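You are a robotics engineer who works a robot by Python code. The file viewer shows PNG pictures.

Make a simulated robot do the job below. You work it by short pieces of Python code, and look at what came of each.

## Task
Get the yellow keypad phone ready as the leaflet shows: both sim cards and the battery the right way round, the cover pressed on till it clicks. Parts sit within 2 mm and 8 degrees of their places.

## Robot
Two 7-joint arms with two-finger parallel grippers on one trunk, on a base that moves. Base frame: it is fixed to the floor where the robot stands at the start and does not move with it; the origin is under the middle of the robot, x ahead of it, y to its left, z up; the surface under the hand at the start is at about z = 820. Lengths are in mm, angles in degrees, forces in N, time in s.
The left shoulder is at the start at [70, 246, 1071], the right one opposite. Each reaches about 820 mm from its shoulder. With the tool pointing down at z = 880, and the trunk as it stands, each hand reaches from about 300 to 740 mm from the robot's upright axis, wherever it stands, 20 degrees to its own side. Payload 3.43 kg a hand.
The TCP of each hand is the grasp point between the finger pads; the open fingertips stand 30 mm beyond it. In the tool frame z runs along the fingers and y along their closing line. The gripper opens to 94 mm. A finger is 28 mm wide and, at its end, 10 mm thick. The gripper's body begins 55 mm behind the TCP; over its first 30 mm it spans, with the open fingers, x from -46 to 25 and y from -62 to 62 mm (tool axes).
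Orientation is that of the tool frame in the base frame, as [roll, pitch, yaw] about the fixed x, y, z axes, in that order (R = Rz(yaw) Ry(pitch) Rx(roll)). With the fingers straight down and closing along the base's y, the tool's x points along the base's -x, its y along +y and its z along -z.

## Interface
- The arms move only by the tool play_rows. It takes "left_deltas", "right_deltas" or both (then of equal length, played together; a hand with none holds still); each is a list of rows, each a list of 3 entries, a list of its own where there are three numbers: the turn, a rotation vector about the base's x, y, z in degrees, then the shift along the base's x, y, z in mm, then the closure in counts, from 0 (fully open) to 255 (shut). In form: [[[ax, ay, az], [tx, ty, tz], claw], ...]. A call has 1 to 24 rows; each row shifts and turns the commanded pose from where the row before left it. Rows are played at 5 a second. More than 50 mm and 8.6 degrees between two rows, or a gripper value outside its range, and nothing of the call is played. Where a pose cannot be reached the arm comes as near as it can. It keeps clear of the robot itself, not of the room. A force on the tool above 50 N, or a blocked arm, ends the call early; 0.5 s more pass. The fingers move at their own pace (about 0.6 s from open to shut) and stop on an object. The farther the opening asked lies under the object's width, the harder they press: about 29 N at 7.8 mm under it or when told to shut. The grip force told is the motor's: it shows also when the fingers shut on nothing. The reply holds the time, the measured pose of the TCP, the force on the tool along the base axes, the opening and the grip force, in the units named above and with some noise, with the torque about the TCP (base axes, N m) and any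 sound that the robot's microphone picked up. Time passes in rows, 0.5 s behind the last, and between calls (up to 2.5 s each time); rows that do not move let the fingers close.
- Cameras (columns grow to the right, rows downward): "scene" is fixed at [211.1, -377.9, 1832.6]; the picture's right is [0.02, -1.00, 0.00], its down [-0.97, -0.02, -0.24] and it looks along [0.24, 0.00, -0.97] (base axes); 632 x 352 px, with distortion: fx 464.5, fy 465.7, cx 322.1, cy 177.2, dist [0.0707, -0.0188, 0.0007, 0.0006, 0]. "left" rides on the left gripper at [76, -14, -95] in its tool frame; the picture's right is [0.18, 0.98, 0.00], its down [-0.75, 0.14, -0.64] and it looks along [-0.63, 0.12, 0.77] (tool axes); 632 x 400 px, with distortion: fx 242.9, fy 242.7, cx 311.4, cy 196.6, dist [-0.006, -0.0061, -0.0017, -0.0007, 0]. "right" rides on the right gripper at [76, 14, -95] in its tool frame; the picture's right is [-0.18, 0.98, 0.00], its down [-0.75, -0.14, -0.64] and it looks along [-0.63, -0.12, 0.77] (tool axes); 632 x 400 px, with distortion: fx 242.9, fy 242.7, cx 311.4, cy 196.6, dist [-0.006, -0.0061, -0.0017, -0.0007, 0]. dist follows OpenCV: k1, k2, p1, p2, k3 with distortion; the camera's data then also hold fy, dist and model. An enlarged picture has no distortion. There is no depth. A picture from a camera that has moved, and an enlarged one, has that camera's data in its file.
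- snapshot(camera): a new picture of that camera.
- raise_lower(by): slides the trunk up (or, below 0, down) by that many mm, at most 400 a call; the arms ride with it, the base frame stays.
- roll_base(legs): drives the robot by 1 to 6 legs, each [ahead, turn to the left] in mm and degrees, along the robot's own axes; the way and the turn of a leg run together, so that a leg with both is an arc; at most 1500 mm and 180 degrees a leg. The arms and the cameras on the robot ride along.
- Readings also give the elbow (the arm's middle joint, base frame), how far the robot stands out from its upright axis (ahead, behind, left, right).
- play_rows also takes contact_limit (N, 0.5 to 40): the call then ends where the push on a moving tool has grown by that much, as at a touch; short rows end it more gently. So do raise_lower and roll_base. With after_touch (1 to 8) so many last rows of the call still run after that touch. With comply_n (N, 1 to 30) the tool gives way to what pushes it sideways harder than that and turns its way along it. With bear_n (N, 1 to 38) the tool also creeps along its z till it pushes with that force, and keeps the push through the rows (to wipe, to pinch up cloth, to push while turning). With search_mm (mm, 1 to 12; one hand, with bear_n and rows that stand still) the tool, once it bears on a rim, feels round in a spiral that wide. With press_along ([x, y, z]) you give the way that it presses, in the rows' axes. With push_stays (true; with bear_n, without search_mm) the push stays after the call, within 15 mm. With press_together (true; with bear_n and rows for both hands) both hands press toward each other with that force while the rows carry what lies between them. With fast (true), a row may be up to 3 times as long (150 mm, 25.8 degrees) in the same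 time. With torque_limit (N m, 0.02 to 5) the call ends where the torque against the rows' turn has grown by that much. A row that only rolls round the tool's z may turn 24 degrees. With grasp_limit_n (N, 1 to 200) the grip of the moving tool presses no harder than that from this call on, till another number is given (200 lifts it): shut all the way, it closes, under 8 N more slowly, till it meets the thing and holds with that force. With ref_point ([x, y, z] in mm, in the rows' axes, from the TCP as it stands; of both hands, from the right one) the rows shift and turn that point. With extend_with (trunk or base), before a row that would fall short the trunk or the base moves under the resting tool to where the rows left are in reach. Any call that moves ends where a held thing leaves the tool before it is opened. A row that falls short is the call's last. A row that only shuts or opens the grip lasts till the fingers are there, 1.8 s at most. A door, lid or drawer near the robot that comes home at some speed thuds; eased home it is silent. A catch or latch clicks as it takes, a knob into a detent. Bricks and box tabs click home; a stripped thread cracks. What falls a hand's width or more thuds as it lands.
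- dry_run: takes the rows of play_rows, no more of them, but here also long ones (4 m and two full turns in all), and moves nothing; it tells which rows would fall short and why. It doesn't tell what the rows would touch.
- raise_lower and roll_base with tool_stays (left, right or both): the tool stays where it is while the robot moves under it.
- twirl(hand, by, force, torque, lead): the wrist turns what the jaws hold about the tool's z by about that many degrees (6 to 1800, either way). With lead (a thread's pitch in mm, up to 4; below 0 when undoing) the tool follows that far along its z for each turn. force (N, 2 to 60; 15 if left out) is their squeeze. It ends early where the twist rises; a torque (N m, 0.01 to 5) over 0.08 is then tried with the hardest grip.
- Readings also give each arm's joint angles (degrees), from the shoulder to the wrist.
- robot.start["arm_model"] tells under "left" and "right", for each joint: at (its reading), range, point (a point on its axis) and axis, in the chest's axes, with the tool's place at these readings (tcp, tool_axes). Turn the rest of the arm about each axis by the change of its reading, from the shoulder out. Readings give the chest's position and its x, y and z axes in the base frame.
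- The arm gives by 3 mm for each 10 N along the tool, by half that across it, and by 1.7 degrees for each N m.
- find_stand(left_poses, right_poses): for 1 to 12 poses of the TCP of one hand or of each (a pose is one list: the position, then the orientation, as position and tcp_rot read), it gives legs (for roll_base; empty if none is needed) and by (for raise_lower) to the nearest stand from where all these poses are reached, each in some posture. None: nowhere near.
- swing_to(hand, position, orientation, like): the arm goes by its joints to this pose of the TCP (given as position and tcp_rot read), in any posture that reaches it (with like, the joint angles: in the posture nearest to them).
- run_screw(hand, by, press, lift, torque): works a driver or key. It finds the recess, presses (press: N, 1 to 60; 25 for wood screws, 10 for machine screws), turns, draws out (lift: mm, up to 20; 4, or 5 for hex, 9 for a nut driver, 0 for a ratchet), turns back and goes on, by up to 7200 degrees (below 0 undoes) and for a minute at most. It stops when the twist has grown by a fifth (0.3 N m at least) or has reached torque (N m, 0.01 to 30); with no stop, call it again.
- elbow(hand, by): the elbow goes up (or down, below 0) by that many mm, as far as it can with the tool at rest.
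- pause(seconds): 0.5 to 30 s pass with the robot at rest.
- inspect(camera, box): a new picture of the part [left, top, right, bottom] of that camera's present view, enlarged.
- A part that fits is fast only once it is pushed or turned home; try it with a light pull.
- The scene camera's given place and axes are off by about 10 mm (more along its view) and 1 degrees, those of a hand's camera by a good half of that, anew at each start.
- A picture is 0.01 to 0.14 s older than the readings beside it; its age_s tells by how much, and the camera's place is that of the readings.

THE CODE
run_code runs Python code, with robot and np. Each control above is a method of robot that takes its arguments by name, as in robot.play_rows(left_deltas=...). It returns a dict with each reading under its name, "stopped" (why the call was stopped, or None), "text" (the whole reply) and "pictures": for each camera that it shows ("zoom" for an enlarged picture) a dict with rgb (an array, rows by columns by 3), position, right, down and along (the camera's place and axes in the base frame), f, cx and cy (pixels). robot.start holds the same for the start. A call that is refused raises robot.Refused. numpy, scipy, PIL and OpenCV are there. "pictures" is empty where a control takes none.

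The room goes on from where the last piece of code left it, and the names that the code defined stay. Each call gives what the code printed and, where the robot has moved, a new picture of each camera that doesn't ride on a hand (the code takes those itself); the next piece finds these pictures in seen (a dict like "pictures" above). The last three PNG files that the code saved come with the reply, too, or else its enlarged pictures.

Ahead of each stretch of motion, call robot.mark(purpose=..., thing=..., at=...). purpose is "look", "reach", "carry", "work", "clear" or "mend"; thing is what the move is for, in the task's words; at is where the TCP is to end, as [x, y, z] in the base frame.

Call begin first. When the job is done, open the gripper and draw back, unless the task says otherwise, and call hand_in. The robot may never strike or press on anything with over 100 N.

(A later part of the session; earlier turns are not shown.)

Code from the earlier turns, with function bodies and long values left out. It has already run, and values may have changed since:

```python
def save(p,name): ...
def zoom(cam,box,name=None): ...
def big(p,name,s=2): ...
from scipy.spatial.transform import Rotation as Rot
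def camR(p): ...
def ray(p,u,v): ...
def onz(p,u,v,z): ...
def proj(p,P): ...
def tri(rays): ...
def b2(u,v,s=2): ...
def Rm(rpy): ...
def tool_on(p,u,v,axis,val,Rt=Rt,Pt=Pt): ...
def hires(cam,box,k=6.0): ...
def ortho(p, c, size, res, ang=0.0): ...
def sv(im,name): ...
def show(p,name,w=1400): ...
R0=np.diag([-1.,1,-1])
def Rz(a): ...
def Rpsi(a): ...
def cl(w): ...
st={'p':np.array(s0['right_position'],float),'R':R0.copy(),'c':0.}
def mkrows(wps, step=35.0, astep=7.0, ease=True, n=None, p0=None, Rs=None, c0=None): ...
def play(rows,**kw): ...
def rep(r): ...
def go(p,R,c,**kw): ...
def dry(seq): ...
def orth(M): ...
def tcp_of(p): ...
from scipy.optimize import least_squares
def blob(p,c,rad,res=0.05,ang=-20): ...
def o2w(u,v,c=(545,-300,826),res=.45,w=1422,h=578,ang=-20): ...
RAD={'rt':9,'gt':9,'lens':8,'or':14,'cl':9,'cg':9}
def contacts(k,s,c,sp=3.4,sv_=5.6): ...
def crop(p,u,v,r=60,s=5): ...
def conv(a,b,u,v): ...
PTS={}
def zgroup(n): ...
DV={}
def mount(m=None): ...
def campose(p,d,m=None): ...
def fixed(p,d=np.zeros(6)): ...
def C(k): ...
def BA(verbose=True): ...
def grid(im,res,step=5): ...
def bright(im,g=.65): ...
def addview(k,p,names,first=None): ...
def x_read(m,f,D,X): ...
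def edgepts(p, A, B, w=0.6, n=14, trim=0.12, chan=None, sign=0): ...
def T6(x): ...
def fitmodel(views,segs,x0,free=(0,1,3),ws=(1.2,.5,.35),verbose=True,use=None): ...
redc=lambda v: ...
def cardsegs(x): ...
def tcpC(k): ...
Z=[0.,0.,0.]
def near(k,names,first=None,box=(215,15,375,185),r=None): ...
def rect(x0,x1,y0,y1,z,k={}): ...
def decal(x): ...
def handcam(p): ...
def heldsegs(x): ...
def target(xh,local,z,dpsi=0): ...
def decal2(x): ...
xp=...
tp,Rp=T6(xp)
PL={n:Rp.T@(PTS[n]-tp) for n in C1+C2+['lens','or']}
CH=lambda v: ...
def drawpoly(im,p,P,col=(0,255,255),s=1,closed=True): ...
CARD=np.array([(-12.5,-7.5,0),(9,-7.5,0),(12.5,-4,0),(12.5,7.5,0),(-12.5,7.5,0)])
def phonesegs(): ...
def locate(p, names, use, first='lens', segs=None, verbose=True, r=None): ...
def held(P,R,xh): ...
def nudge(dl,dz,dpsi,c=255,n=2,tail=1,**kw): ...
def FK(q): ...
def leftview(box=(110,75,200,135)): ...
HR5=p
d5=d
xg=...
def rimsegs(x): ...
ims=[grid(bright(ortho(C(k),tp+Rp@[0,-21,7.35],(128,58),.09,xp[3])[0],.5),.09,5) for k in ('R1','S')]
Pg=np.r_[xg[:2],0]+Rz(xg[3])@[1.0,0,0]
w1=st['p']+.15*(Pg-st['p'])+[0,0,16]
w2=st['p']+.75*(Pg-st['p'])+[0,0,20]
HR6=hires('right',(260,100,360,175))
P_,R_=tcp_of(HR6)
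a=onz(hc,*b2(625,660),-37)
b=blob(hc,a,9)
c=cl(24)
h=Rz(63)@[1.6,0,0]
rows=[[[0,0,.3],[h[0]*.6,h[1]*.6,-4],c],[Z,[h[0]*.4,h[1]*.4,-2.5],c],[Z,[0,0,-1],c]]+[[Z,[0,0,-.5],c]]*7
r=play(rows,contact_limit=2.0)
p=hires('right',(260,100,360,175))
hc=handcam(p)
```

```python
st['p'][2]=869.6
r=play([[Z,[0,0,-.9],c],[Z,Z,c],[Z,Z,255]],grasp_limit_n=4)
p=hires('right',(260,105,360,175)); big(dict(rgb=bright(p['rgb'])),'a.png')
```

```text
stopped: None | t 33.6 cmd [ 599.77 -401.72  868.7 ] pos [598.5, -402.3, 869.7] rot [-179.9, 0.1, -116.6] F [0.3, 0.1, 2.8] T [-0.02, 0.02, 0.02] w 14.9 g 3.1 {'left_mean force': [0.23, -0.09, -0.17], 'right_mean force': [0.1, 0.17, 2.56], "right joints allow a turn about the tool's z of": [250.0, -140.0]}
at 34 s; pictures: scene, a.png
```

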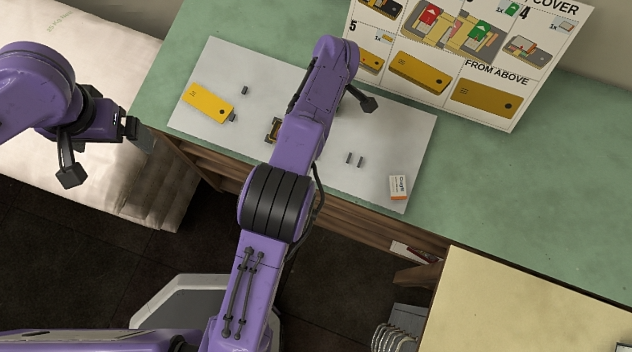

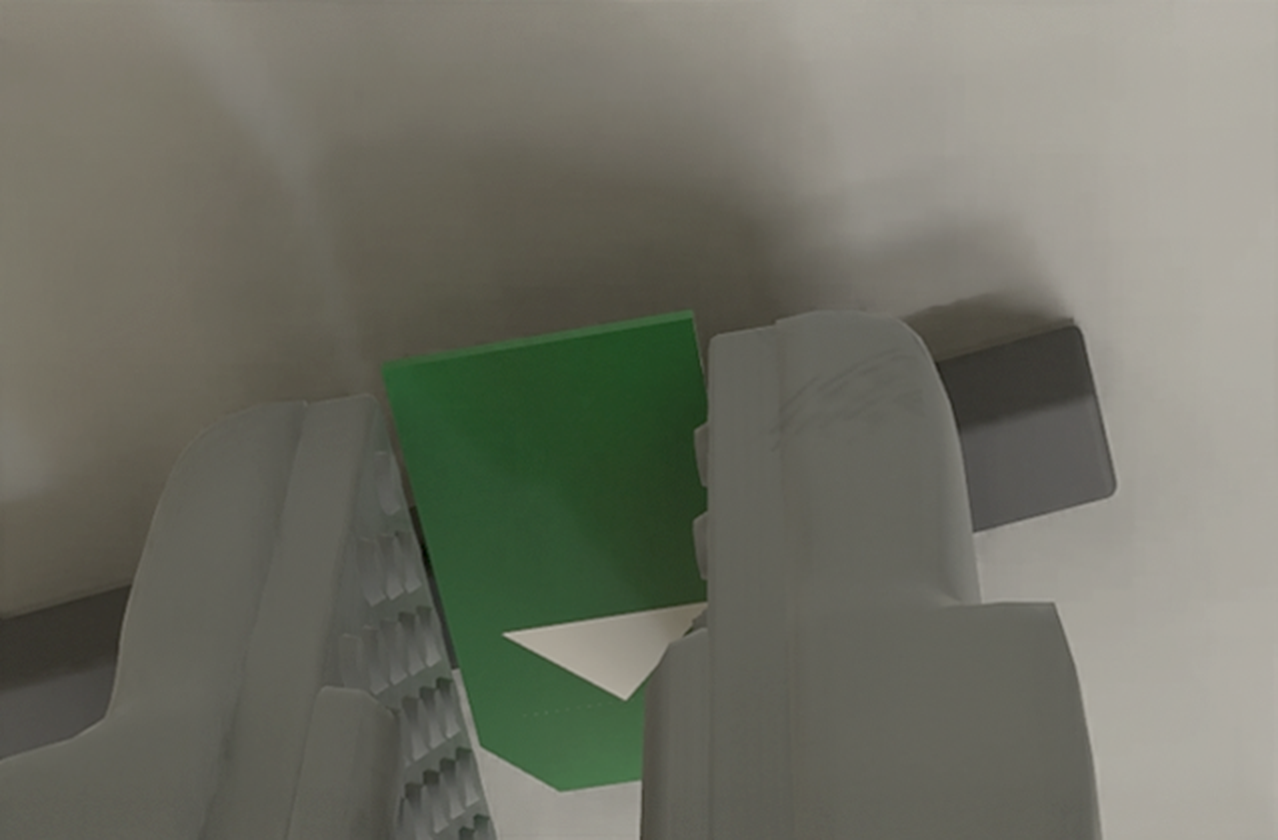

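```python
Pg,psi=target([-2.8,0,0,0],[0,-15.01,0],876.2)
robot.mark(purpose='carry',thing='green sim card',at=Pg.tolist())
w1=st['p']+[0,0,8]; w2=st['p']+.25*(Pg-st['p']); w2[2]=886
r=play(mkrows([(w1,st['R'],255),(w2,Rpsi(45),255)],step=15))
HC2=hires('right',(260,105,360,175)); big(dict(rgb=bright(HC2['rgb'])),'b.png')
CH=lambda v:-v[:,0]
xh=fitmodel([handcam(HC2)],heldsegs,[-2.8,0,-29.15,0,0,0,.85],free=(0,1,2,3,5))
assert 14<r['right_width']<16 and abs(xh[2]+29.2)<1
Pg,psi=target(xh,[0,-15.01,0],876.4); print(Pg,psi)
w1=st['p']+.7*(Pg-st['p']); w1[2]=885
r=play(mkrows([(w1,Rpsi(psi+14),255),(Pg+[0,.3,0],Rpsi(psi-.1),255)],step=20)+[[Z,Z,255]]*3); print(r['right_joint angles'],r['chest position'])
HR7=hires('right',(190,90,400,190)); show(bright(HR7['rgb']),'a.png')
```

```text
stopped: stopped in row 6 (right hand): the held thing left the tool; the commanded pose is now the measured one | t 35.5 cmd [ 582.45 -380.68  886.  ] pos [581.5, -380.7, 885.9] rot [-179.9, 0.1, -135.2] F [0.3, -0.3, 0.2] T [0.04, -0.01, 0.01] w 0.1 g 12.1 {"right joints allow a turn about the tool's z of": [230.0, -170.0], 'stopped in row 6 (right hand)': 'the held thing left the tool; the commanded pose is now the measured one'}
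fit [  6.05   6.8  -45.11   2.58   0.   -36.16   0.85] [(0, 4, 0.0, 0.87)]
Traceback (most recent call last):
  File "code43", line 9, in <module>
    assert 14<r['right_width']<16 and abs(xh[2]+29.2)<1
           ^^^^^^^^^^^^^^^^^^^^^^^^^^^^^^^^^^^^^^^^^^^^
AssertionError
at 36 s; pictures: scene, b.png
```

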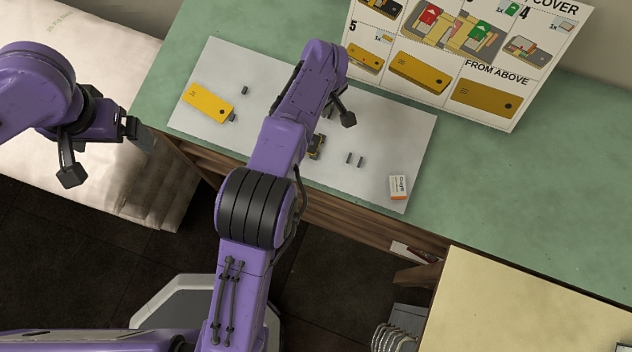

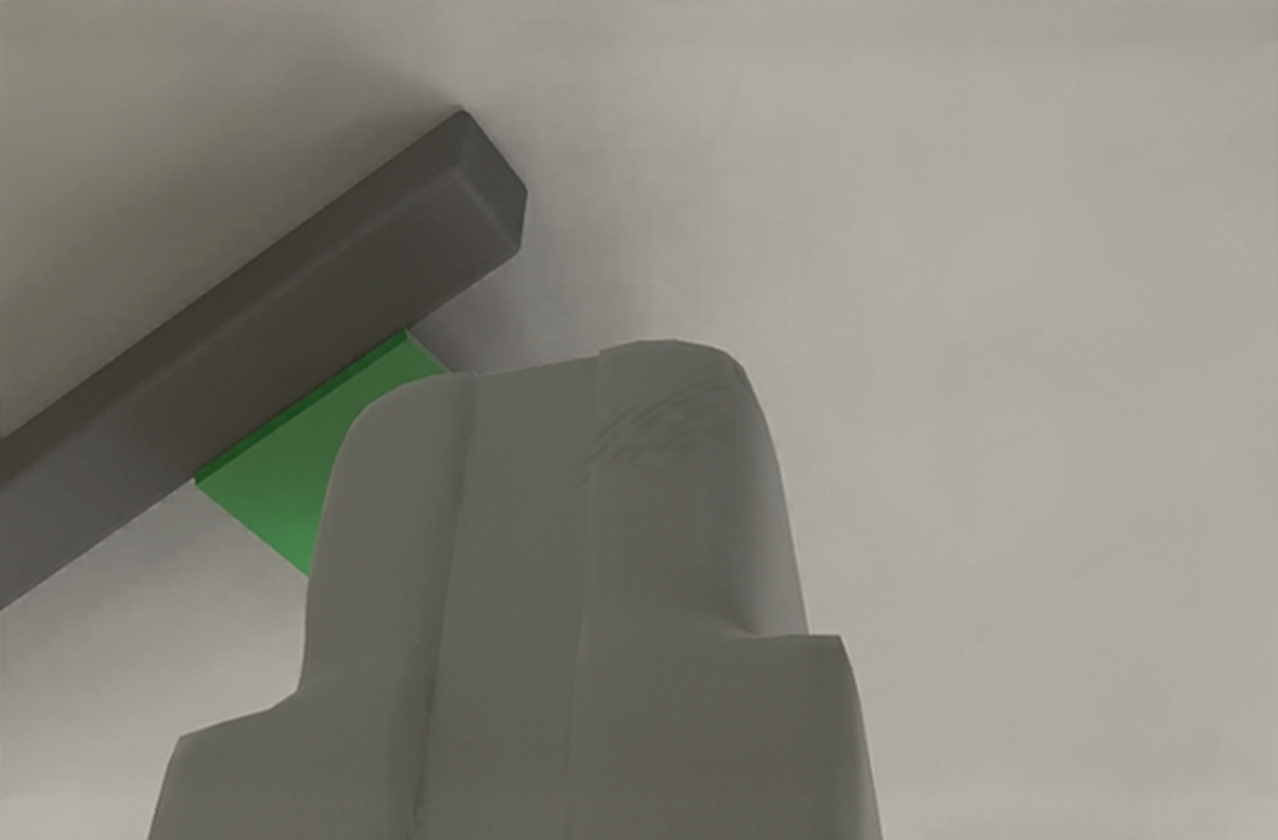

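```python
st['p']=np.array(r['right_position']); st['R']=Rm(r['right_tcp_rot'])
robot.mark(purpose='mend',thing='green sim card',at=st['p'].tolist())
r=play([[Z,Z,cl(60)]]*2)
HR8=hires('right',(200,60,400,190)); show(bright(HR8['rgb']),'a.png')
HL8=hires('left',(70,110,160,170)); big(HL8,'b.png')
HS8=hires('scene',(285,75,380,130)); big(HS8,'c.png')
```

```text
stopped: None | t 36.5 cmd [ 581.5 -380.7  885.9] pos [581.8, -380.8, 885.6] rot [-179.9, 0.0, -135.2] F [-0.4, 0.8, 0.1] T [-0.01, -0.02, 0.02] w 59.7 g 0.0 {'left_mean force': [0.2, -0.07, -0.19], 'right_mean force': [-0.28, 0.22, -0.08], "right joints allow a turn about the tool's z of": [230.0, -170.0]}
at 37 s; pictures: scene, a.png, b.png, c.png
```

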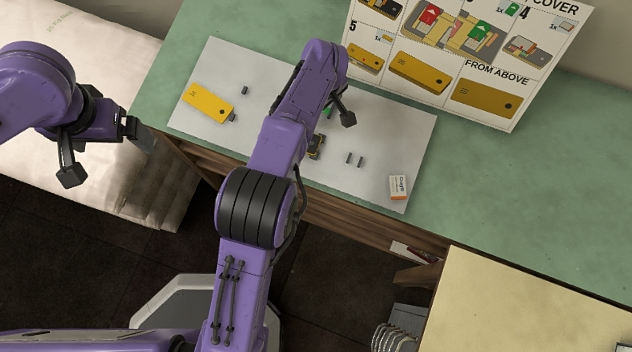

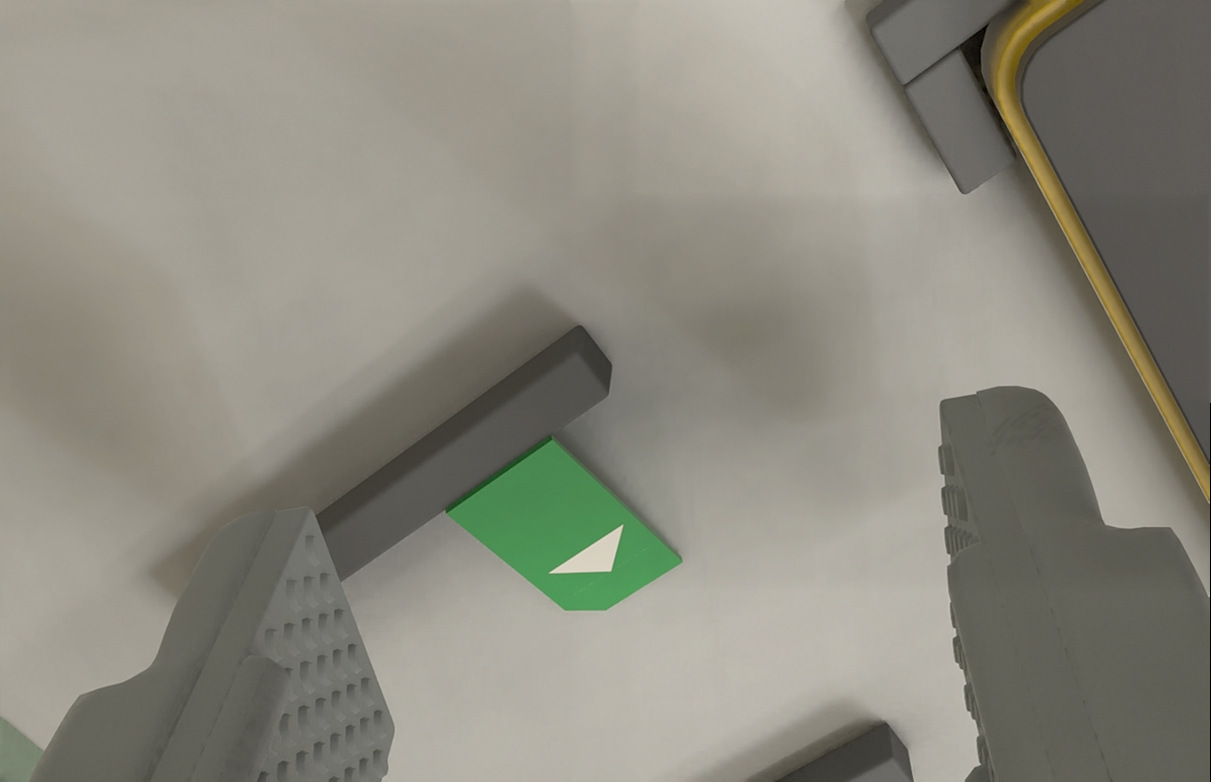

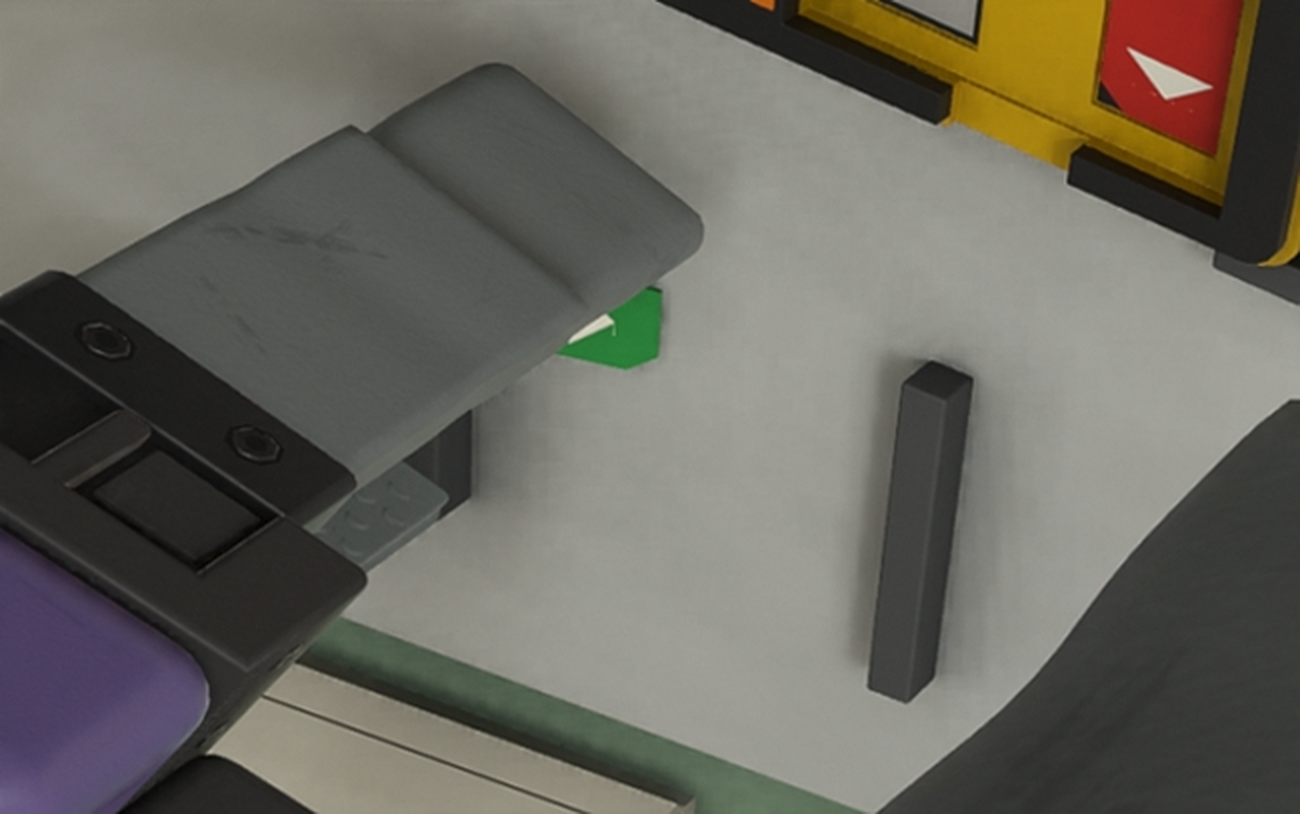

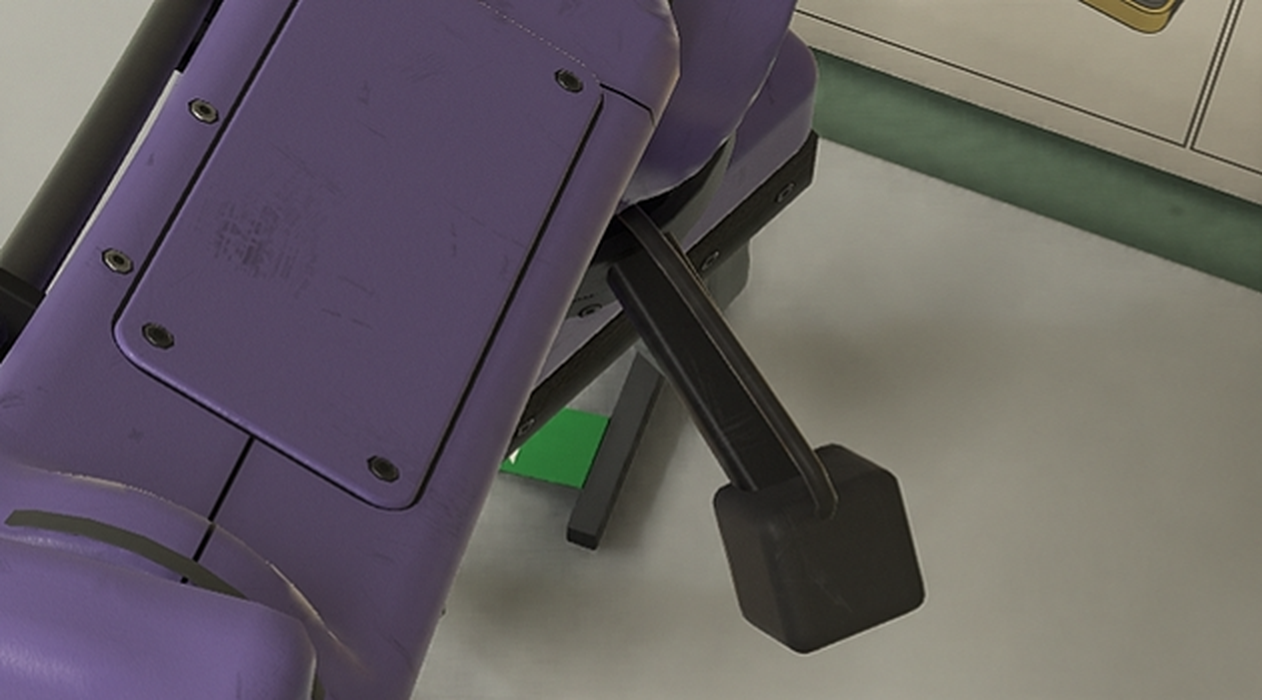

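```python
q=fixed(HR8); uv=np.array([(448,513),(565,610),(606,610),(681,561),(552,440)],float)
def rs(x):
    t,R=T6(x); return (proj(q,t+CARD@R.T)-uv).ravel()
s=least_squares(rs,[595,-388,836,63,0,18]); print(s.x,s.fun)
gre=lambda v:200*(v[:,1]-v[:,0])/(v[:,0]+v[:,1]+5)
def cs2(x):
    k=dict(chan=lambda v:-v[:,0],sign=-1)
    return [((-12.5,-7.5,0),(9,-7.5,0),k),((9,-7.5,0),(12.5,-4,0),dict(n=4,trim=.25,**k)),((12.5,-4,0),(12.5,7.5,0),dict(n=8,**k)),((12.5,7.5,-.85),(-12.5,7.5,-.85),k),((-12.5,7.5,0),(-12.5,-7.5,0),dict(n=10,chan=lambda v:v[:,1],sign=-1))]
xg2=fitmodel([q],cs2,list(s.x)+[.85],free=range(6),ws=(.4,.3))
t,R=T6(xg2); print(t+CARD@R.T); P_,R_=tcp_of(HR8); print(P_, r['chest position'], r['right_joint angles'])
ims=[grid(bright(ortho(q,[t[0],t[1],z],(60,50),.1,xg2[3])[0]),.1,5) for z in (t[2]+3.5,t[2]-4.5)]
sv(np.hstack(ims),'a.png')
```

```text
[ 595.84 -385.06  834.45   70.05   -0.81   18.42] [-0.2   0.36  0.8  -0.18 -0.64 -0.28 -0.06  0.45  0.11 -0.35]
fit [ 595.14 -385.49  836.08   70.35    0.27   18.62    0.85] [(0, 0, 0.01, 0.15), (0, 1, -0.04, 0.04), (0, 2, 0.01, 0.03), (0, 3, -0.05, 0.55), (0, 4, -0.01, 0.02)]
[[ 598.21 -399.18  840.04]
 [ 605.06 -379.99  833.17]
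 [ 602.89 -375.69  832.07]
 [ 592.06 -371.8   832.12]
 [ 584.09 -394.11  840.1 ]]
[ 584.42 -381.21  885.73] [-0.9, -0.7, 1069.5] [132.2, 9.6, -11.4, 75.8, 20.3, -65.3, -43.2]
at 37 s; pictures: a.png
```

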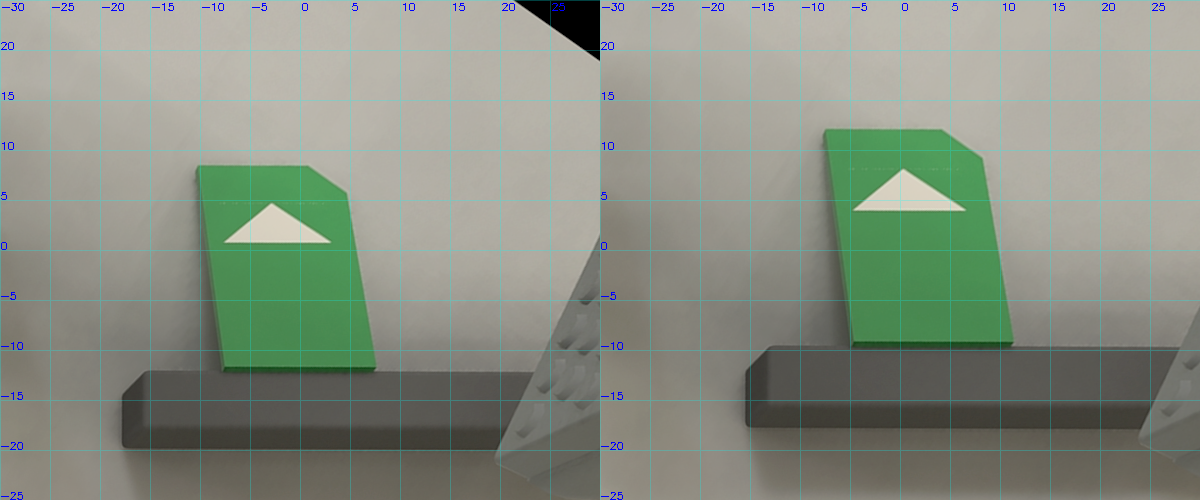

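```python
def Ry(a): return Rot.from_euler('y',a,degrees=True).as_matrix()
Rg=Rz(70.3)@Ry(7)
tipc=np.r_[t[:2],0]+Rz(70.3)@[3.4,0,0]; tipc[2]=831.25+14*np.sin(np.radians(7))
G2=tipc+Rg@[0,0,30]; print(G2)
off=np.array([-1.3,.2,0])
robot.mark(purpose='mend',thing='green sim card',at=(G2+off).tolist())
r=go(G2+off+[0,0,11],Rg@R0,cl(24))
p=hires('right',(260,100,360,175)); big(dict(rgb=bright(p['rgb'])),'a.png')
def greenrel(p):
    q=fixed(p); P_,R_=tcp_of(p)
    x=np.array(xg2); tri_=t+R@[4.1,.45,.1]; b=blob(q,tri_,9); x[:3]+=b[2]-tri_
    x=fitmodel([q],cs2,x,free=(0,1,2,3,5),ws=(.5,.35,.3))
    H=R_@R0; tip=P_+H@[0,0,-30]; a=Rz(x[3]).T@(tip-x[:3]); print('tip rel card',a,'TCP',P_,Rot.from_matrix(H).as_euler('xyz',degrees=True)); return a,x
a,x=greenrel(p)
```

```text
[ 597.52 -378.85  862.73]
stopped: None | t 38.3 cmd [ 596.22 -378.65  873.73] pos [596.6, -378.5, 873.2] rot [179.9, -7.0, -109.7] F [0.4, 1.0, -0.2] T [0.03, -0.04, 0.02] w 35.0 g 0.4 {"right joints allow a turn about the tool's z of": [250.0, -140.0]}
fit [ 593.12 -385.33  836.92   70.08    0.27   18.35    0.85] [(0, 0, 0.07, 0.43), (0, 1, -0.04, 0.04), (0, 2, -0.01, 0.04), (0, 3, 0.01, 0.05), (0, 4, 0.01, 0.13)]
tip rel card [ 3.01 -0.9   7.68] TCP [ 596.22 -379.43  874.38] [ 0.03  6.88 70.21]
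at 38 s; pictures: scene, a.png
```

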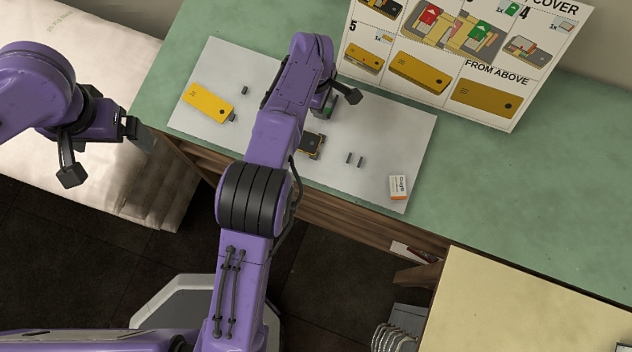

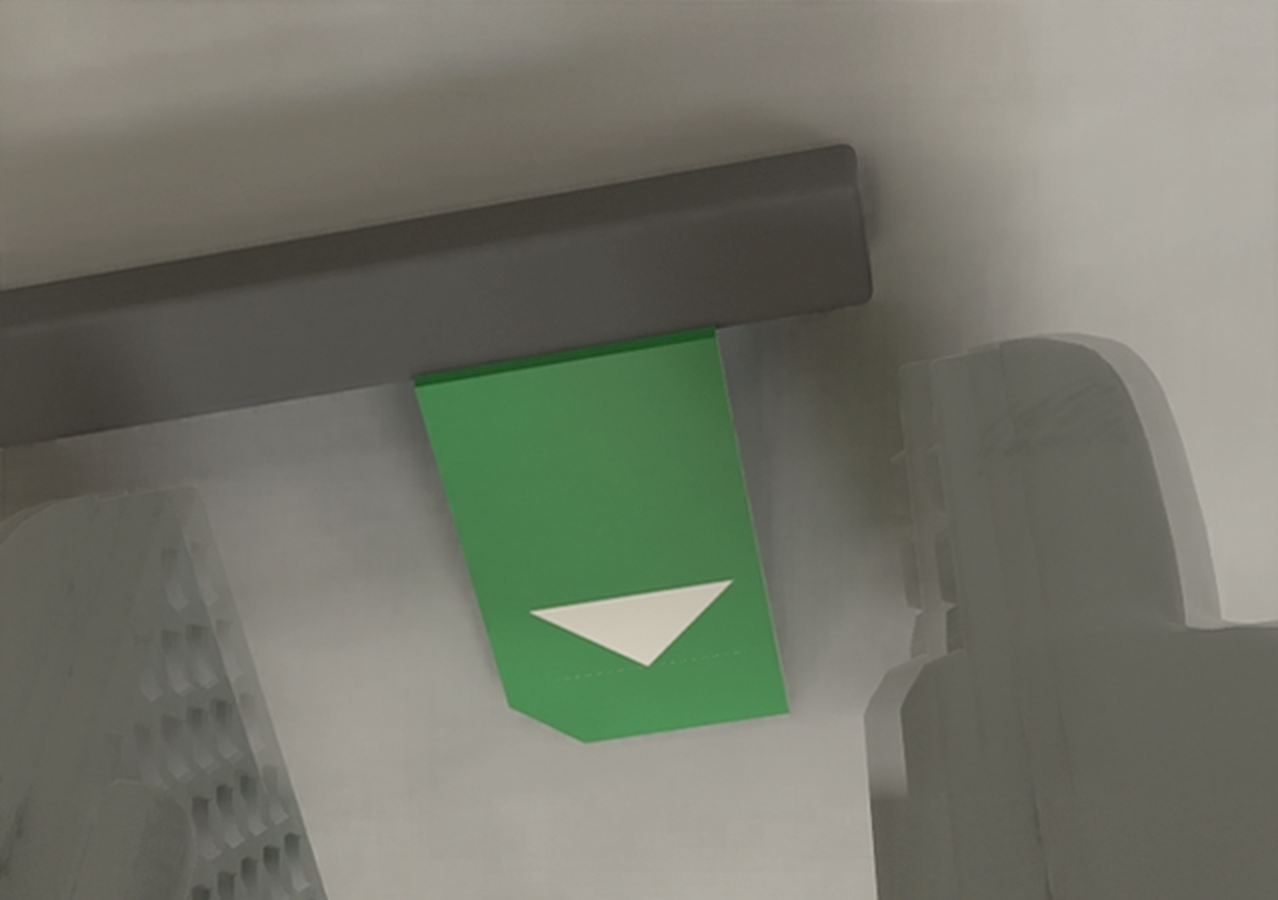

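```python
h=Rz(70.2)@[.3,.9,0]; c=cl(22)
rows=[[Z,[h[0],h[1],-4],c],[Z,[0,0,-3],c],[Z,[0,0,-2],c],[Z,[0,0,-1.2],c],[Z,Z,c],[Z,Z,c]]
r=play(rows,contact_limit=2.5)
p=hires('right',(260,100,360,175)); big(dict(rgb=bright(p['rgb'])),'a.png')
cs2_=cs2
def cs2(x):
    s=cs2_(x); k=s[0][2]; s[2]=((12.5,-4,0),(12.5,5,0),dict(n=6,**k)); s[3]=((4,7.5,0),(-12.5,7.5,0),k); return s
a,x=greenrel(p)
```

```text
stopped: None | t 39.9 cmd [ 595.47 -378.06  863.53] pos [596.4, -379.1, 864.5] rot [179.9, -7.0, -109.7] F [0.8, -0.6, -0.8] T [0.0, -0.02, 0.01] w 23.6 g 0.0 {'left_mean force': [0.07, -0.05, -0.05], 'right_mean force': [-0.17, -0.49, -0.09], "right joints allow a turn about the tool's z of": [250.0, -140.0]}
fit [ 593.98 -385.14  836.77   70.09    0.27   18.71    0.85] [(0, 0, 0.01, 0.11), (0, 1, 0.09, 0.08), (0, 2, -0.04, 0.08), (0, 3, 0.03, 0.08), (0, 4, -0.03, 0.19)]
tip rel card [ 4.65 -0.33 -2.42] TCP [ 597.09 -377.48  864.14] [-0.02  6.92 70.29]
at 40 s; pictures: scene, a.png
```

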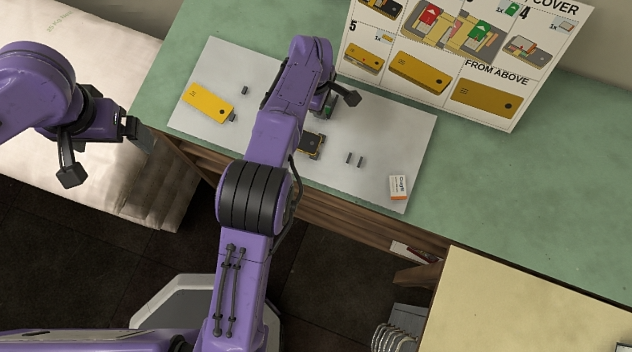

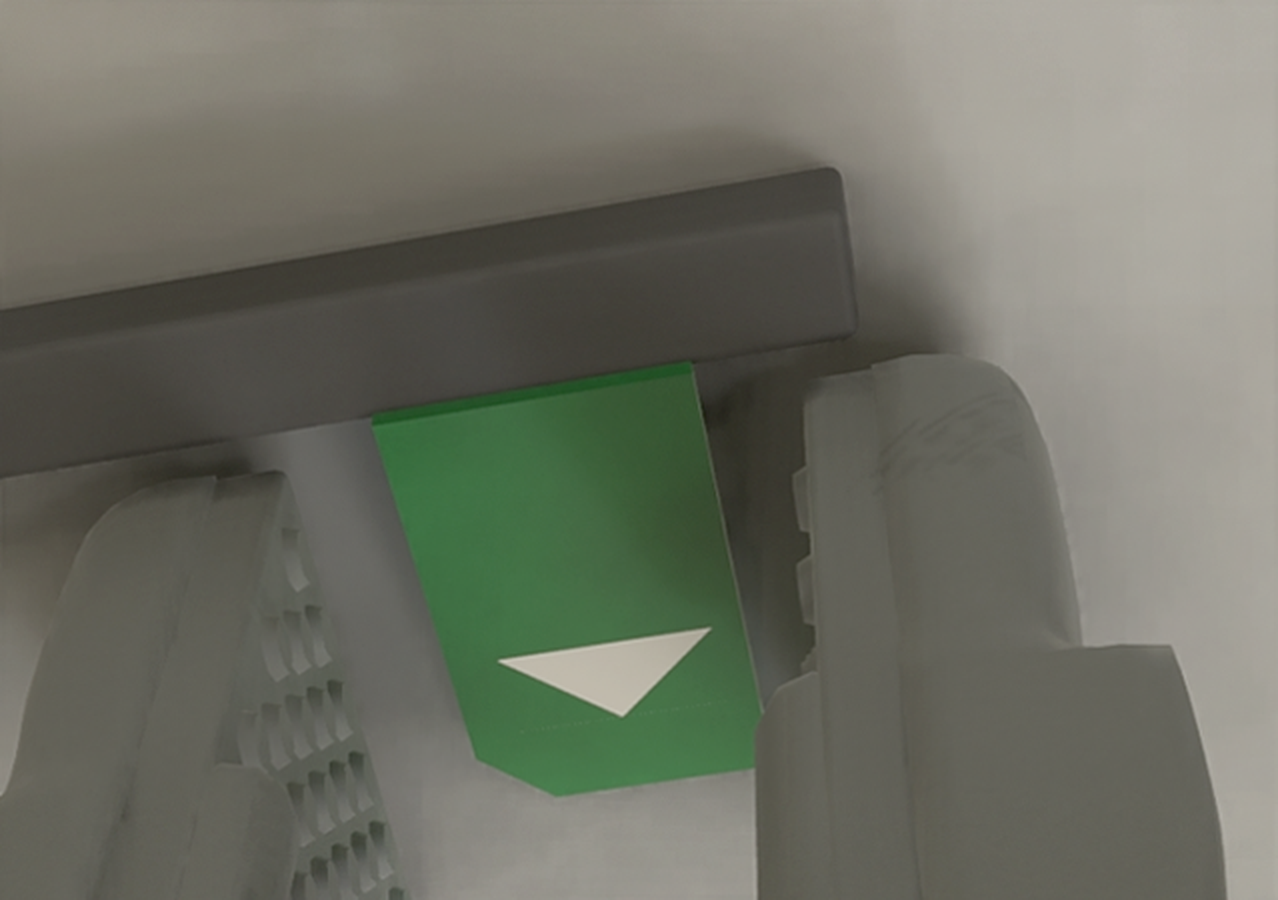

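```python
r=play([[Z,Z,255]],grasp_limit_n=4)
p=hires('right',(260,100,360,175)); big(dict(rgb=bright(p['rgb'])),'a.png')
assert 14<r['right_width']<16
Pg,psi=target([-2.8,0,0,0],[0,-15.01,0],878)
robot.mark(purpose='carry',thing='green sim card',at=Pg.tolist())
r=go(st['p']+Rz(70.2)@[3,0,0]+[0,0,18],st['R'],255,n=5)
HC2=hires('right',(260,100,360,175)); big(dict(rgb=bright(HC2['rgb'])),'b.png')
xh=fitmodel([handcam(HC2)],heldsegs,[-4.9,0,-28.2,0,0,11.7,.85],free=(0,1,2,3,4,5))
```

```text
stopped: None | t 40.9 cmd [ 595.47 -378.06  863.53] pos [596.4, -378.5, 863.2] rot [179.9, -7.0, -109.7] F [0.0, -0.4, 0.4] T [0.01, 0.02, -0.02] w 14.8 g 2.9 {'left_mean force': [0.02, -0.25, -0.05], 'right_mean force': [0.22, -0.29, -0.05], "right joints allow a turn about the tool's z of": [250.0, -140.0]}
stopped: None | t 42.5 cmd [ 596.49 -375.24  881.53] pos [597.0, -374.9, 881.7] rot [179.9, -7.0, -109.7] F [0.7, -0.7, 0.3] T [-0.03, -0.01, -0.02] w 14.9 g 2.9 {"right joints allow a turn about the tool's z of": [250.0, -150.0]}
fit [ -3.92   0.04 -27.83  -0.09  -0.81  12.2    0.85] [(0, 0, 0.02, 0.44), (0, 1, -0.13, 0.07), (0, 2, 0.07, 0.04), (0, 3, 0.04, 0.17), (0, 4, 0.0, 0.04)]
at 43 s; pictures: scene, a.png, b.png
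```

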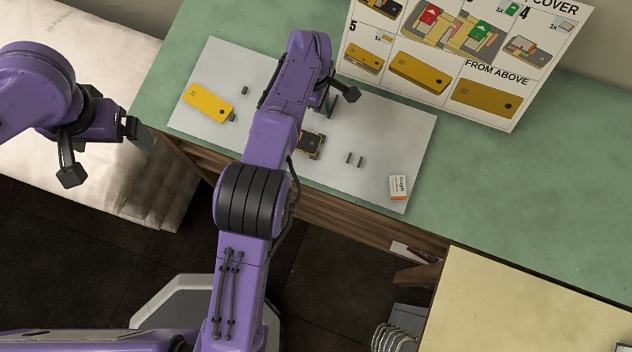

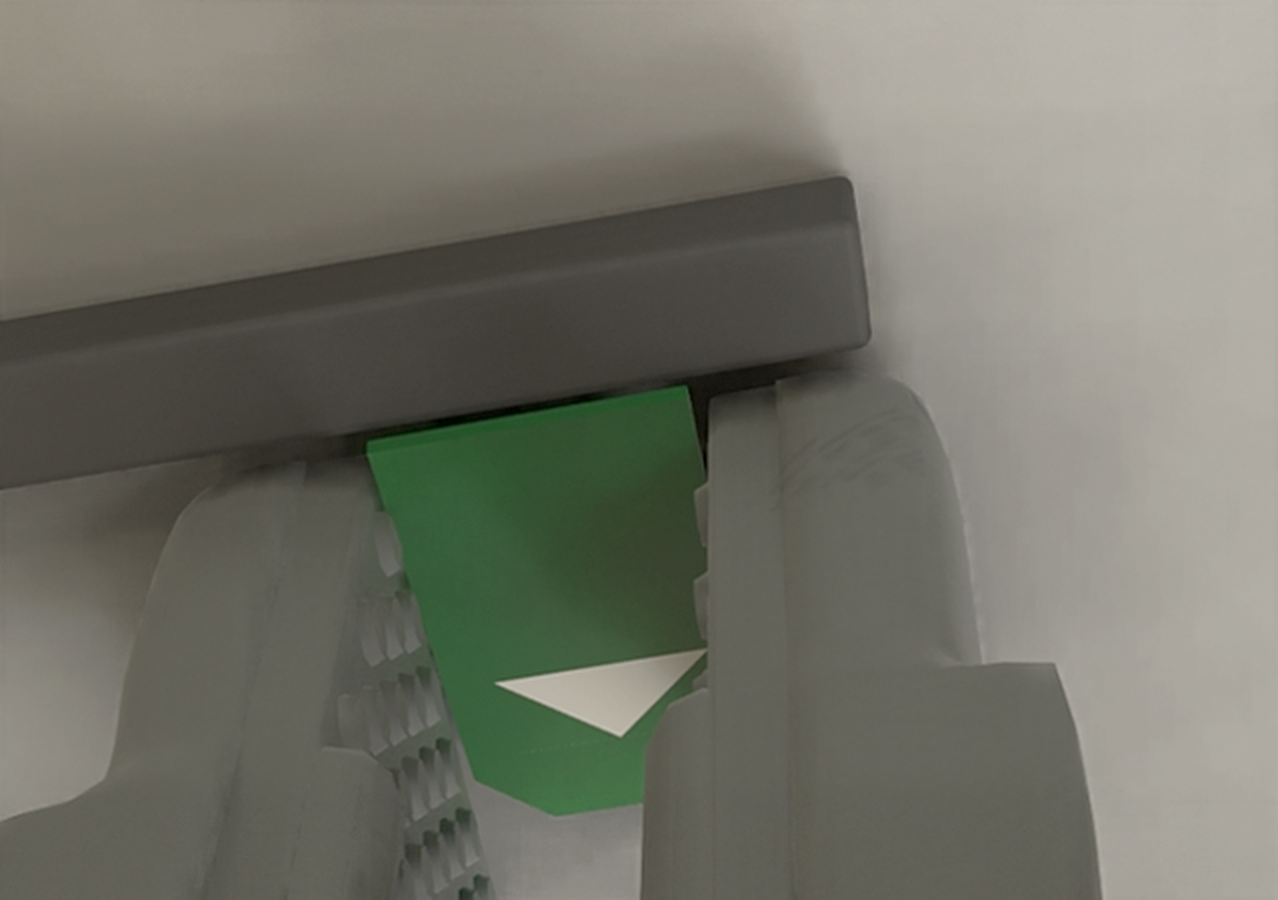

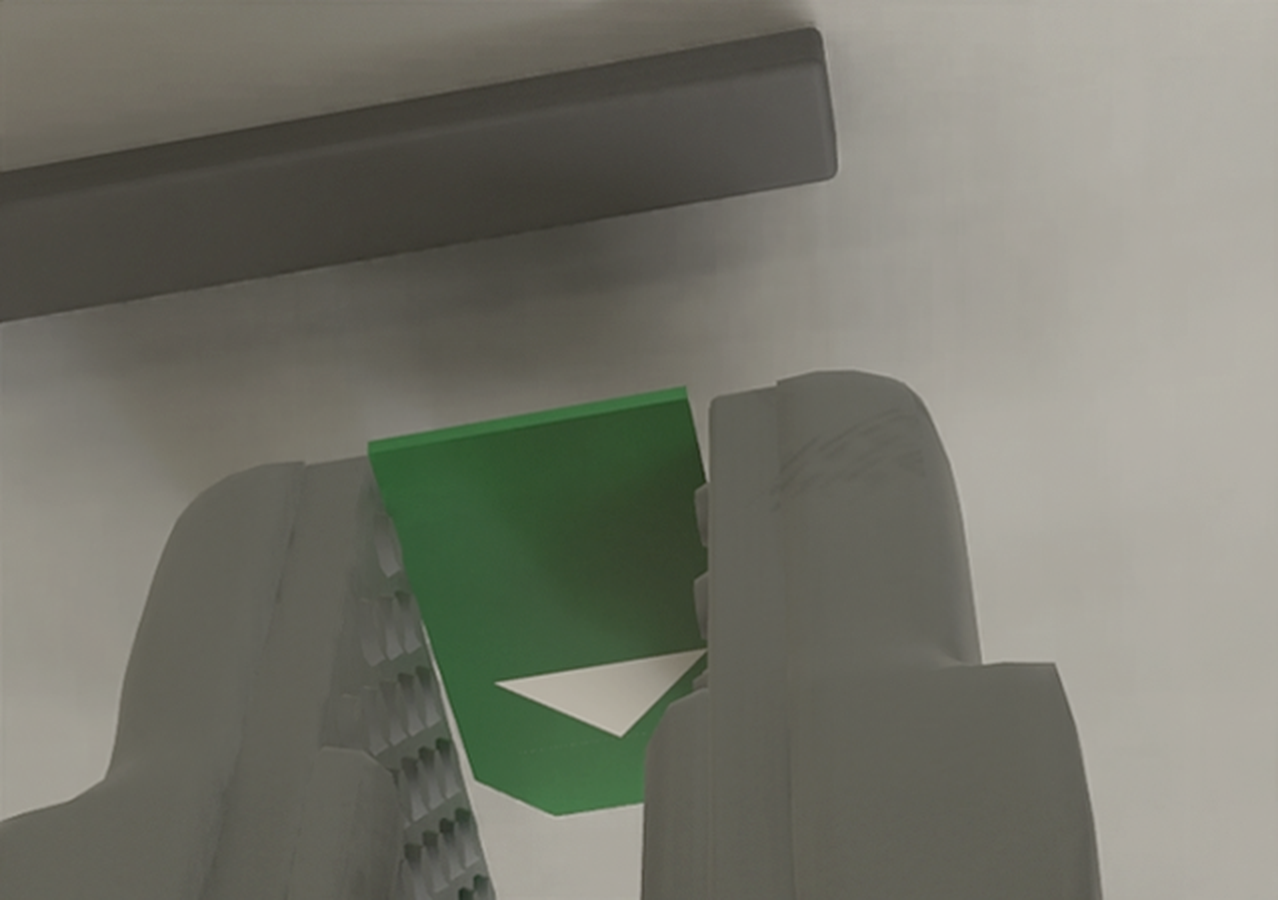

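```python
Hh=Rz(xp[3]+.05)@Ry(-12.0)
Pg=tp+Rp@[0,-15.01,0]-Hh@xh[:3]; Pg[2]=878.6; print(Pg)
Pg=Pg+[0,.3,0]
robot.mark(purpose='carry',thing='green sim card',at=Pg.tolist())
def slerp(A,B,f): return Rot.from_rotvec(f*Rot.from_matrix(B@A.T).as_rotvec()).as_matrix()@A
w1=st['p']+.65*(Pg-st['p']); w1[2]=887
r=play(mkrows([(w1,slerp(st['R'],Hh@R0,.7),255),(Pg,Hh@R0,255)],step=15,astep=6.8)+[[Z,Z,255]]*3); print(r['right_joint angles'],r['chest position'])
HR7=hires('right',(190,90,400,190)); show(bright(HR7['rgb']),'a.png'); print(HR7['spread'])
big(zoom('left',[90,65,195,135]),'b.png')
```

```text
[ 525.99 -315.96  878.6 ]
stopped: None | t 47.0 cmd [ 525.99 -315.66  878.6 ] pos [526.4, -315.3, 878.6] rot [-179.8, 12.0, 160.3] F [-0.7, -0.7, -0.8] T [0.02, 0.03, -0.01] w 14.9 g 3.5 {'left_mean force': [0.37, -0.02, -0.37], 'right_mean force': [-0.35, 0.32, -0.21], "right joints allow a turn about the tool's z of": [40.0, -250.0]}
[144.7, -10.5, -15.9, 106.3, 37.7, -37.1, 0.8] [-0.8, -0.7, 1069.2]
[0. 0. 0.]
at 47 s; pictures: scene, a.png, b.png
```

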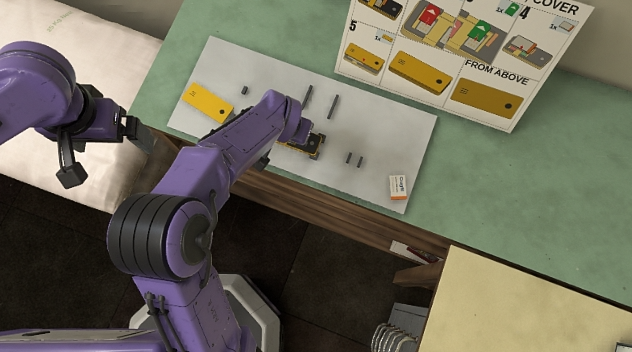

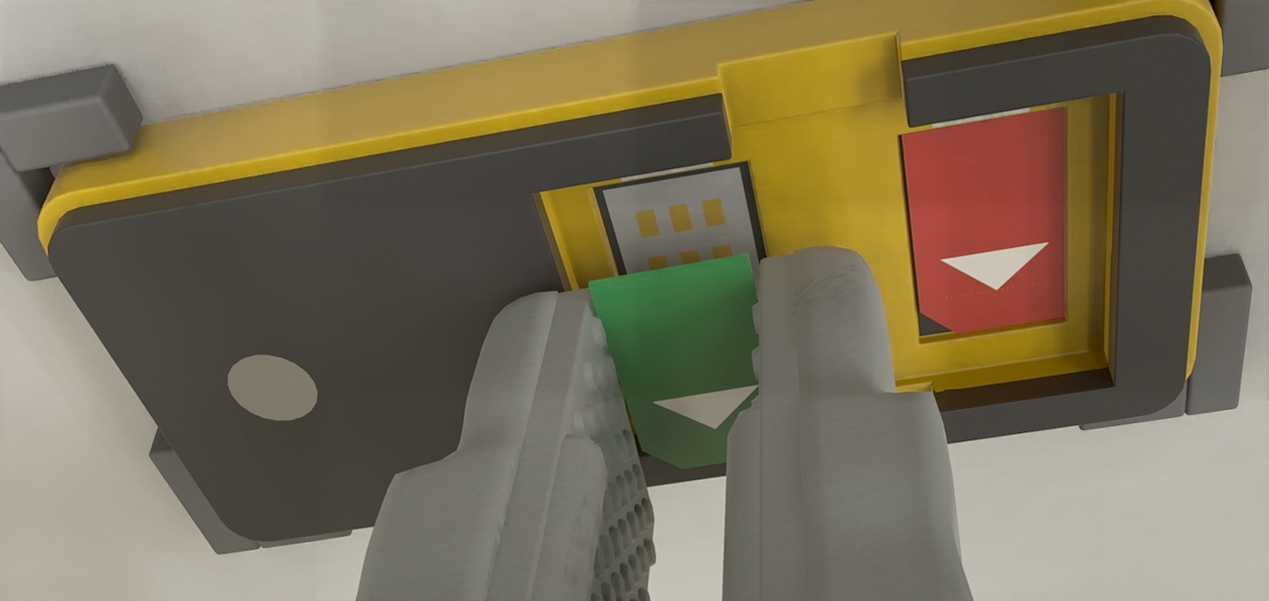

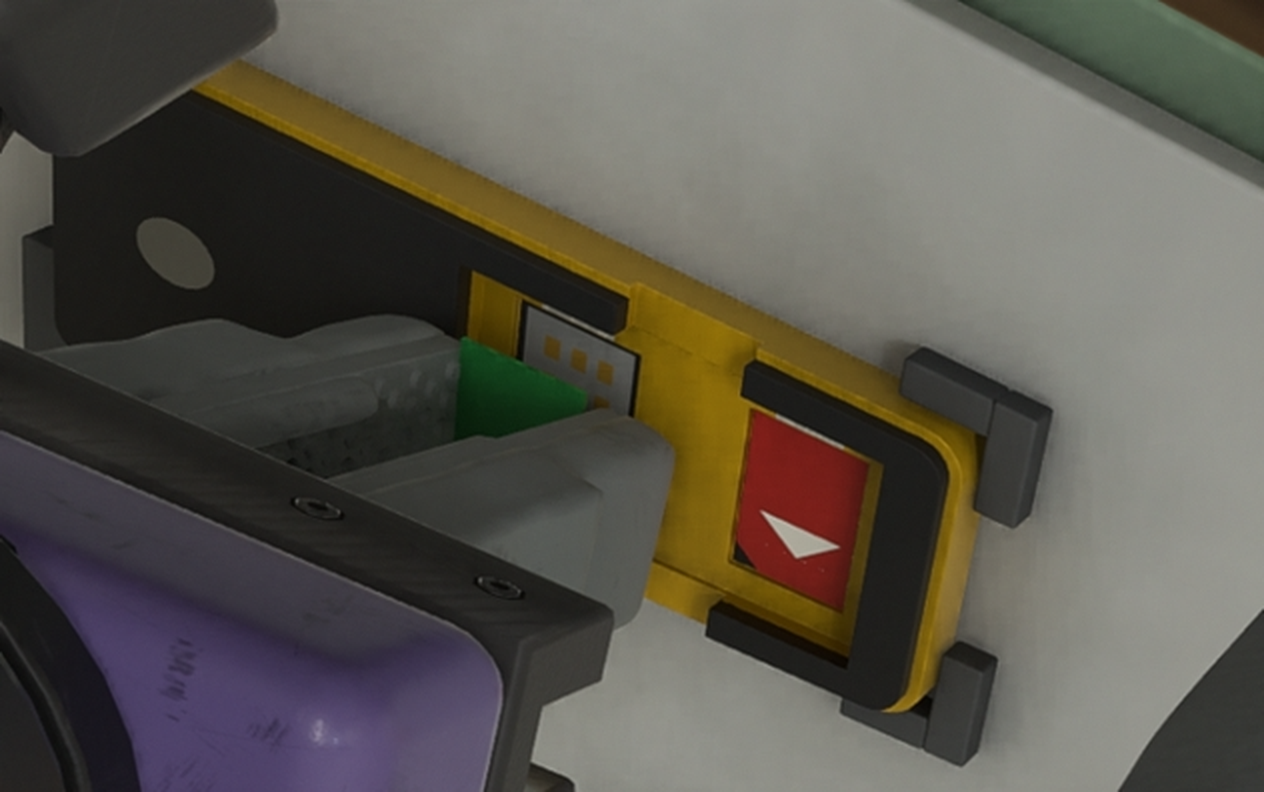

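```python
b=blob(fixed(HR5,d5),tp+Rp@[4,15.6,.85],7); PL['rt']=Rp.T@(b[2]-tp); RAD['rt']=7; print(PL['rt'])
def rim(x):
    a,b1,b2_,z=x[6:10]; k=dict(n=8,chan=lambda v:v[:,0]-v[:,2],sign=-1)
    return [((-a,b1-.5,z),(-a,20.5,z),k),((-a,-20.5,z),(-a,-b2_+.5,z),k),((10,b1,z),(-15,b1,z),k),((-15,-b2_,z),(0,-b2_,z),k)]
xrim=fitmodel([C('R4'),fixed(HR5,d5),C('R1'),C('L')],rim,list(xp[:6])+[17.4,26.9,26.9,7.35],free=(6,7,8,9),ws=(.4,.3),use=[[0,1],[0,1],[0,1,3],[0,1,2]])
SEG=decal2(xp); a_,b_,s_=xp[6:9]; k3=dict(sign=-1,n=4,trim=.25)
SEG+=[((-a_,-s_-b_,0),(-a_+7,-s_-b_,0),k3)]+rim(xrim)
NG=['lens','rt','c200','c210','c220']; UG=[7,10,11,12,13]
d,P_,R_=locate(HR7,NG,UG,segs=SEG); held(P_,R_,xh)
CH=lambda v:200*(v[:,1]-v[:,0])/(v[:,0]+v[:,1]+5)
print(fitmodel([handcam(HR7)],heldsegs,xh,free=(0,1,3),ws=(.3,)), fitmodel([handcam(HC2)],heldsegs,xh,free=(0,1,3),ws=(.3,)))
def locL(pl,names):
    d=DV['L'].copy(); B=[]
    b=blob(fixed(pl,d),tp+Rp@PL[names[0]],RAD.get(names[0],3.2)); d[:3]+=tp+Rp@PL[names[0]]-b[2]
    for n in names:
        X=tp+Rp@PL[n]; b=blob(fixed(pl,d),X,RAD.get(n,3.2))
        if b: B.append((X,b[0]))
    f=lambda e:np.concatenate([(e-DV['L'])/np.r_[[.6]*3,[.1]*3]]+[(proj(fixed(pl,e),X)[0]-uv)/.15 for X,uv in B])
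    s=least_squares(f,d); print('left res',np.round(s.fun,1)); return fixed(pl,s.x)
pl=locL(hires('left',(92,70,192,130)),NG)
c=tp+Rp@[0,-15.01,0]; c[2]=(P_+R_@R0@xh[:3])[2]
ims=[grid(bright(ortho(q,c,(30,34),.05,xp[3])[0]),.05,2.5) for q in (fixed(HR7,d),pl)]
sv(np.hstack(ims),'a.png')
```

```text
[ 3.97 15.63  0.85]
fit [ 532.95 -302.47  837.43  -19.89    0.      0.     17.37   26.91   26.9     7.07] [(0, 0, 0.05, 0.05), (0, 1, 0.29, 0.06), (1, 0, -0.42, 0.06), (1, 1, -0.0, 0.05), (2, 0, 0.03, 0.07), (2, 1, -0.02, 0.03), (2, 3, -0.02, 0.05), (3, 0, 0.34, 0.17), (3, 1, -0.07, 0.15), (3, 2, 0.0, 0.05)]
d [-0.12 -0.41 -0.7  -0.03 -0.03 -0.05] res [0.4, 0.2, 0.4, 0.1, 0.0, 0.5, 0.4, 0.1, 0.1, 0.3, 0.3] TCP [ 527.42 -316.67  878.86] [ -0.22 -12.12 -19.75]
held in phone [  1.64 -15.29  13.39] [-1.01  0.08  0.  ]
fit [ -3.92   0.01 -27.83  -0.12  -0.81  12.2    0.85] [(0, 0, -0.17, 0.6), (0, 1, 0.25, 0.22), (0, 2, 0.8, 0.11), (0, 3, -0.11, 0.05), (0, 4, 0.2, 0.14)]
fit [ -3.91   0.07 -27.83   0.28  -0.81  12.2    0.85] [(0, 0, -0.04, 0.45), (0, 1, -0.49, 0.04), (0, 2, -0.68, 0.08), (0, 3, -0.22, 0.08), (0, 4, -0.32, 0.15)]
[ -3.92   0.01 -27.83  -0.12  -0.81  12.2    0.85] [ -3.91   0.07 -27.83   0.28  -0.81  12.2    0.85]
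left res [-0.1 -0.5 -0.6 -0.1  0.2  0.6 -0.1  1.1 -1.1  0.8  0.4 -0.9  0.5 -0.5  0.2 -0.6]
at 47 s; pictures: a.png
```

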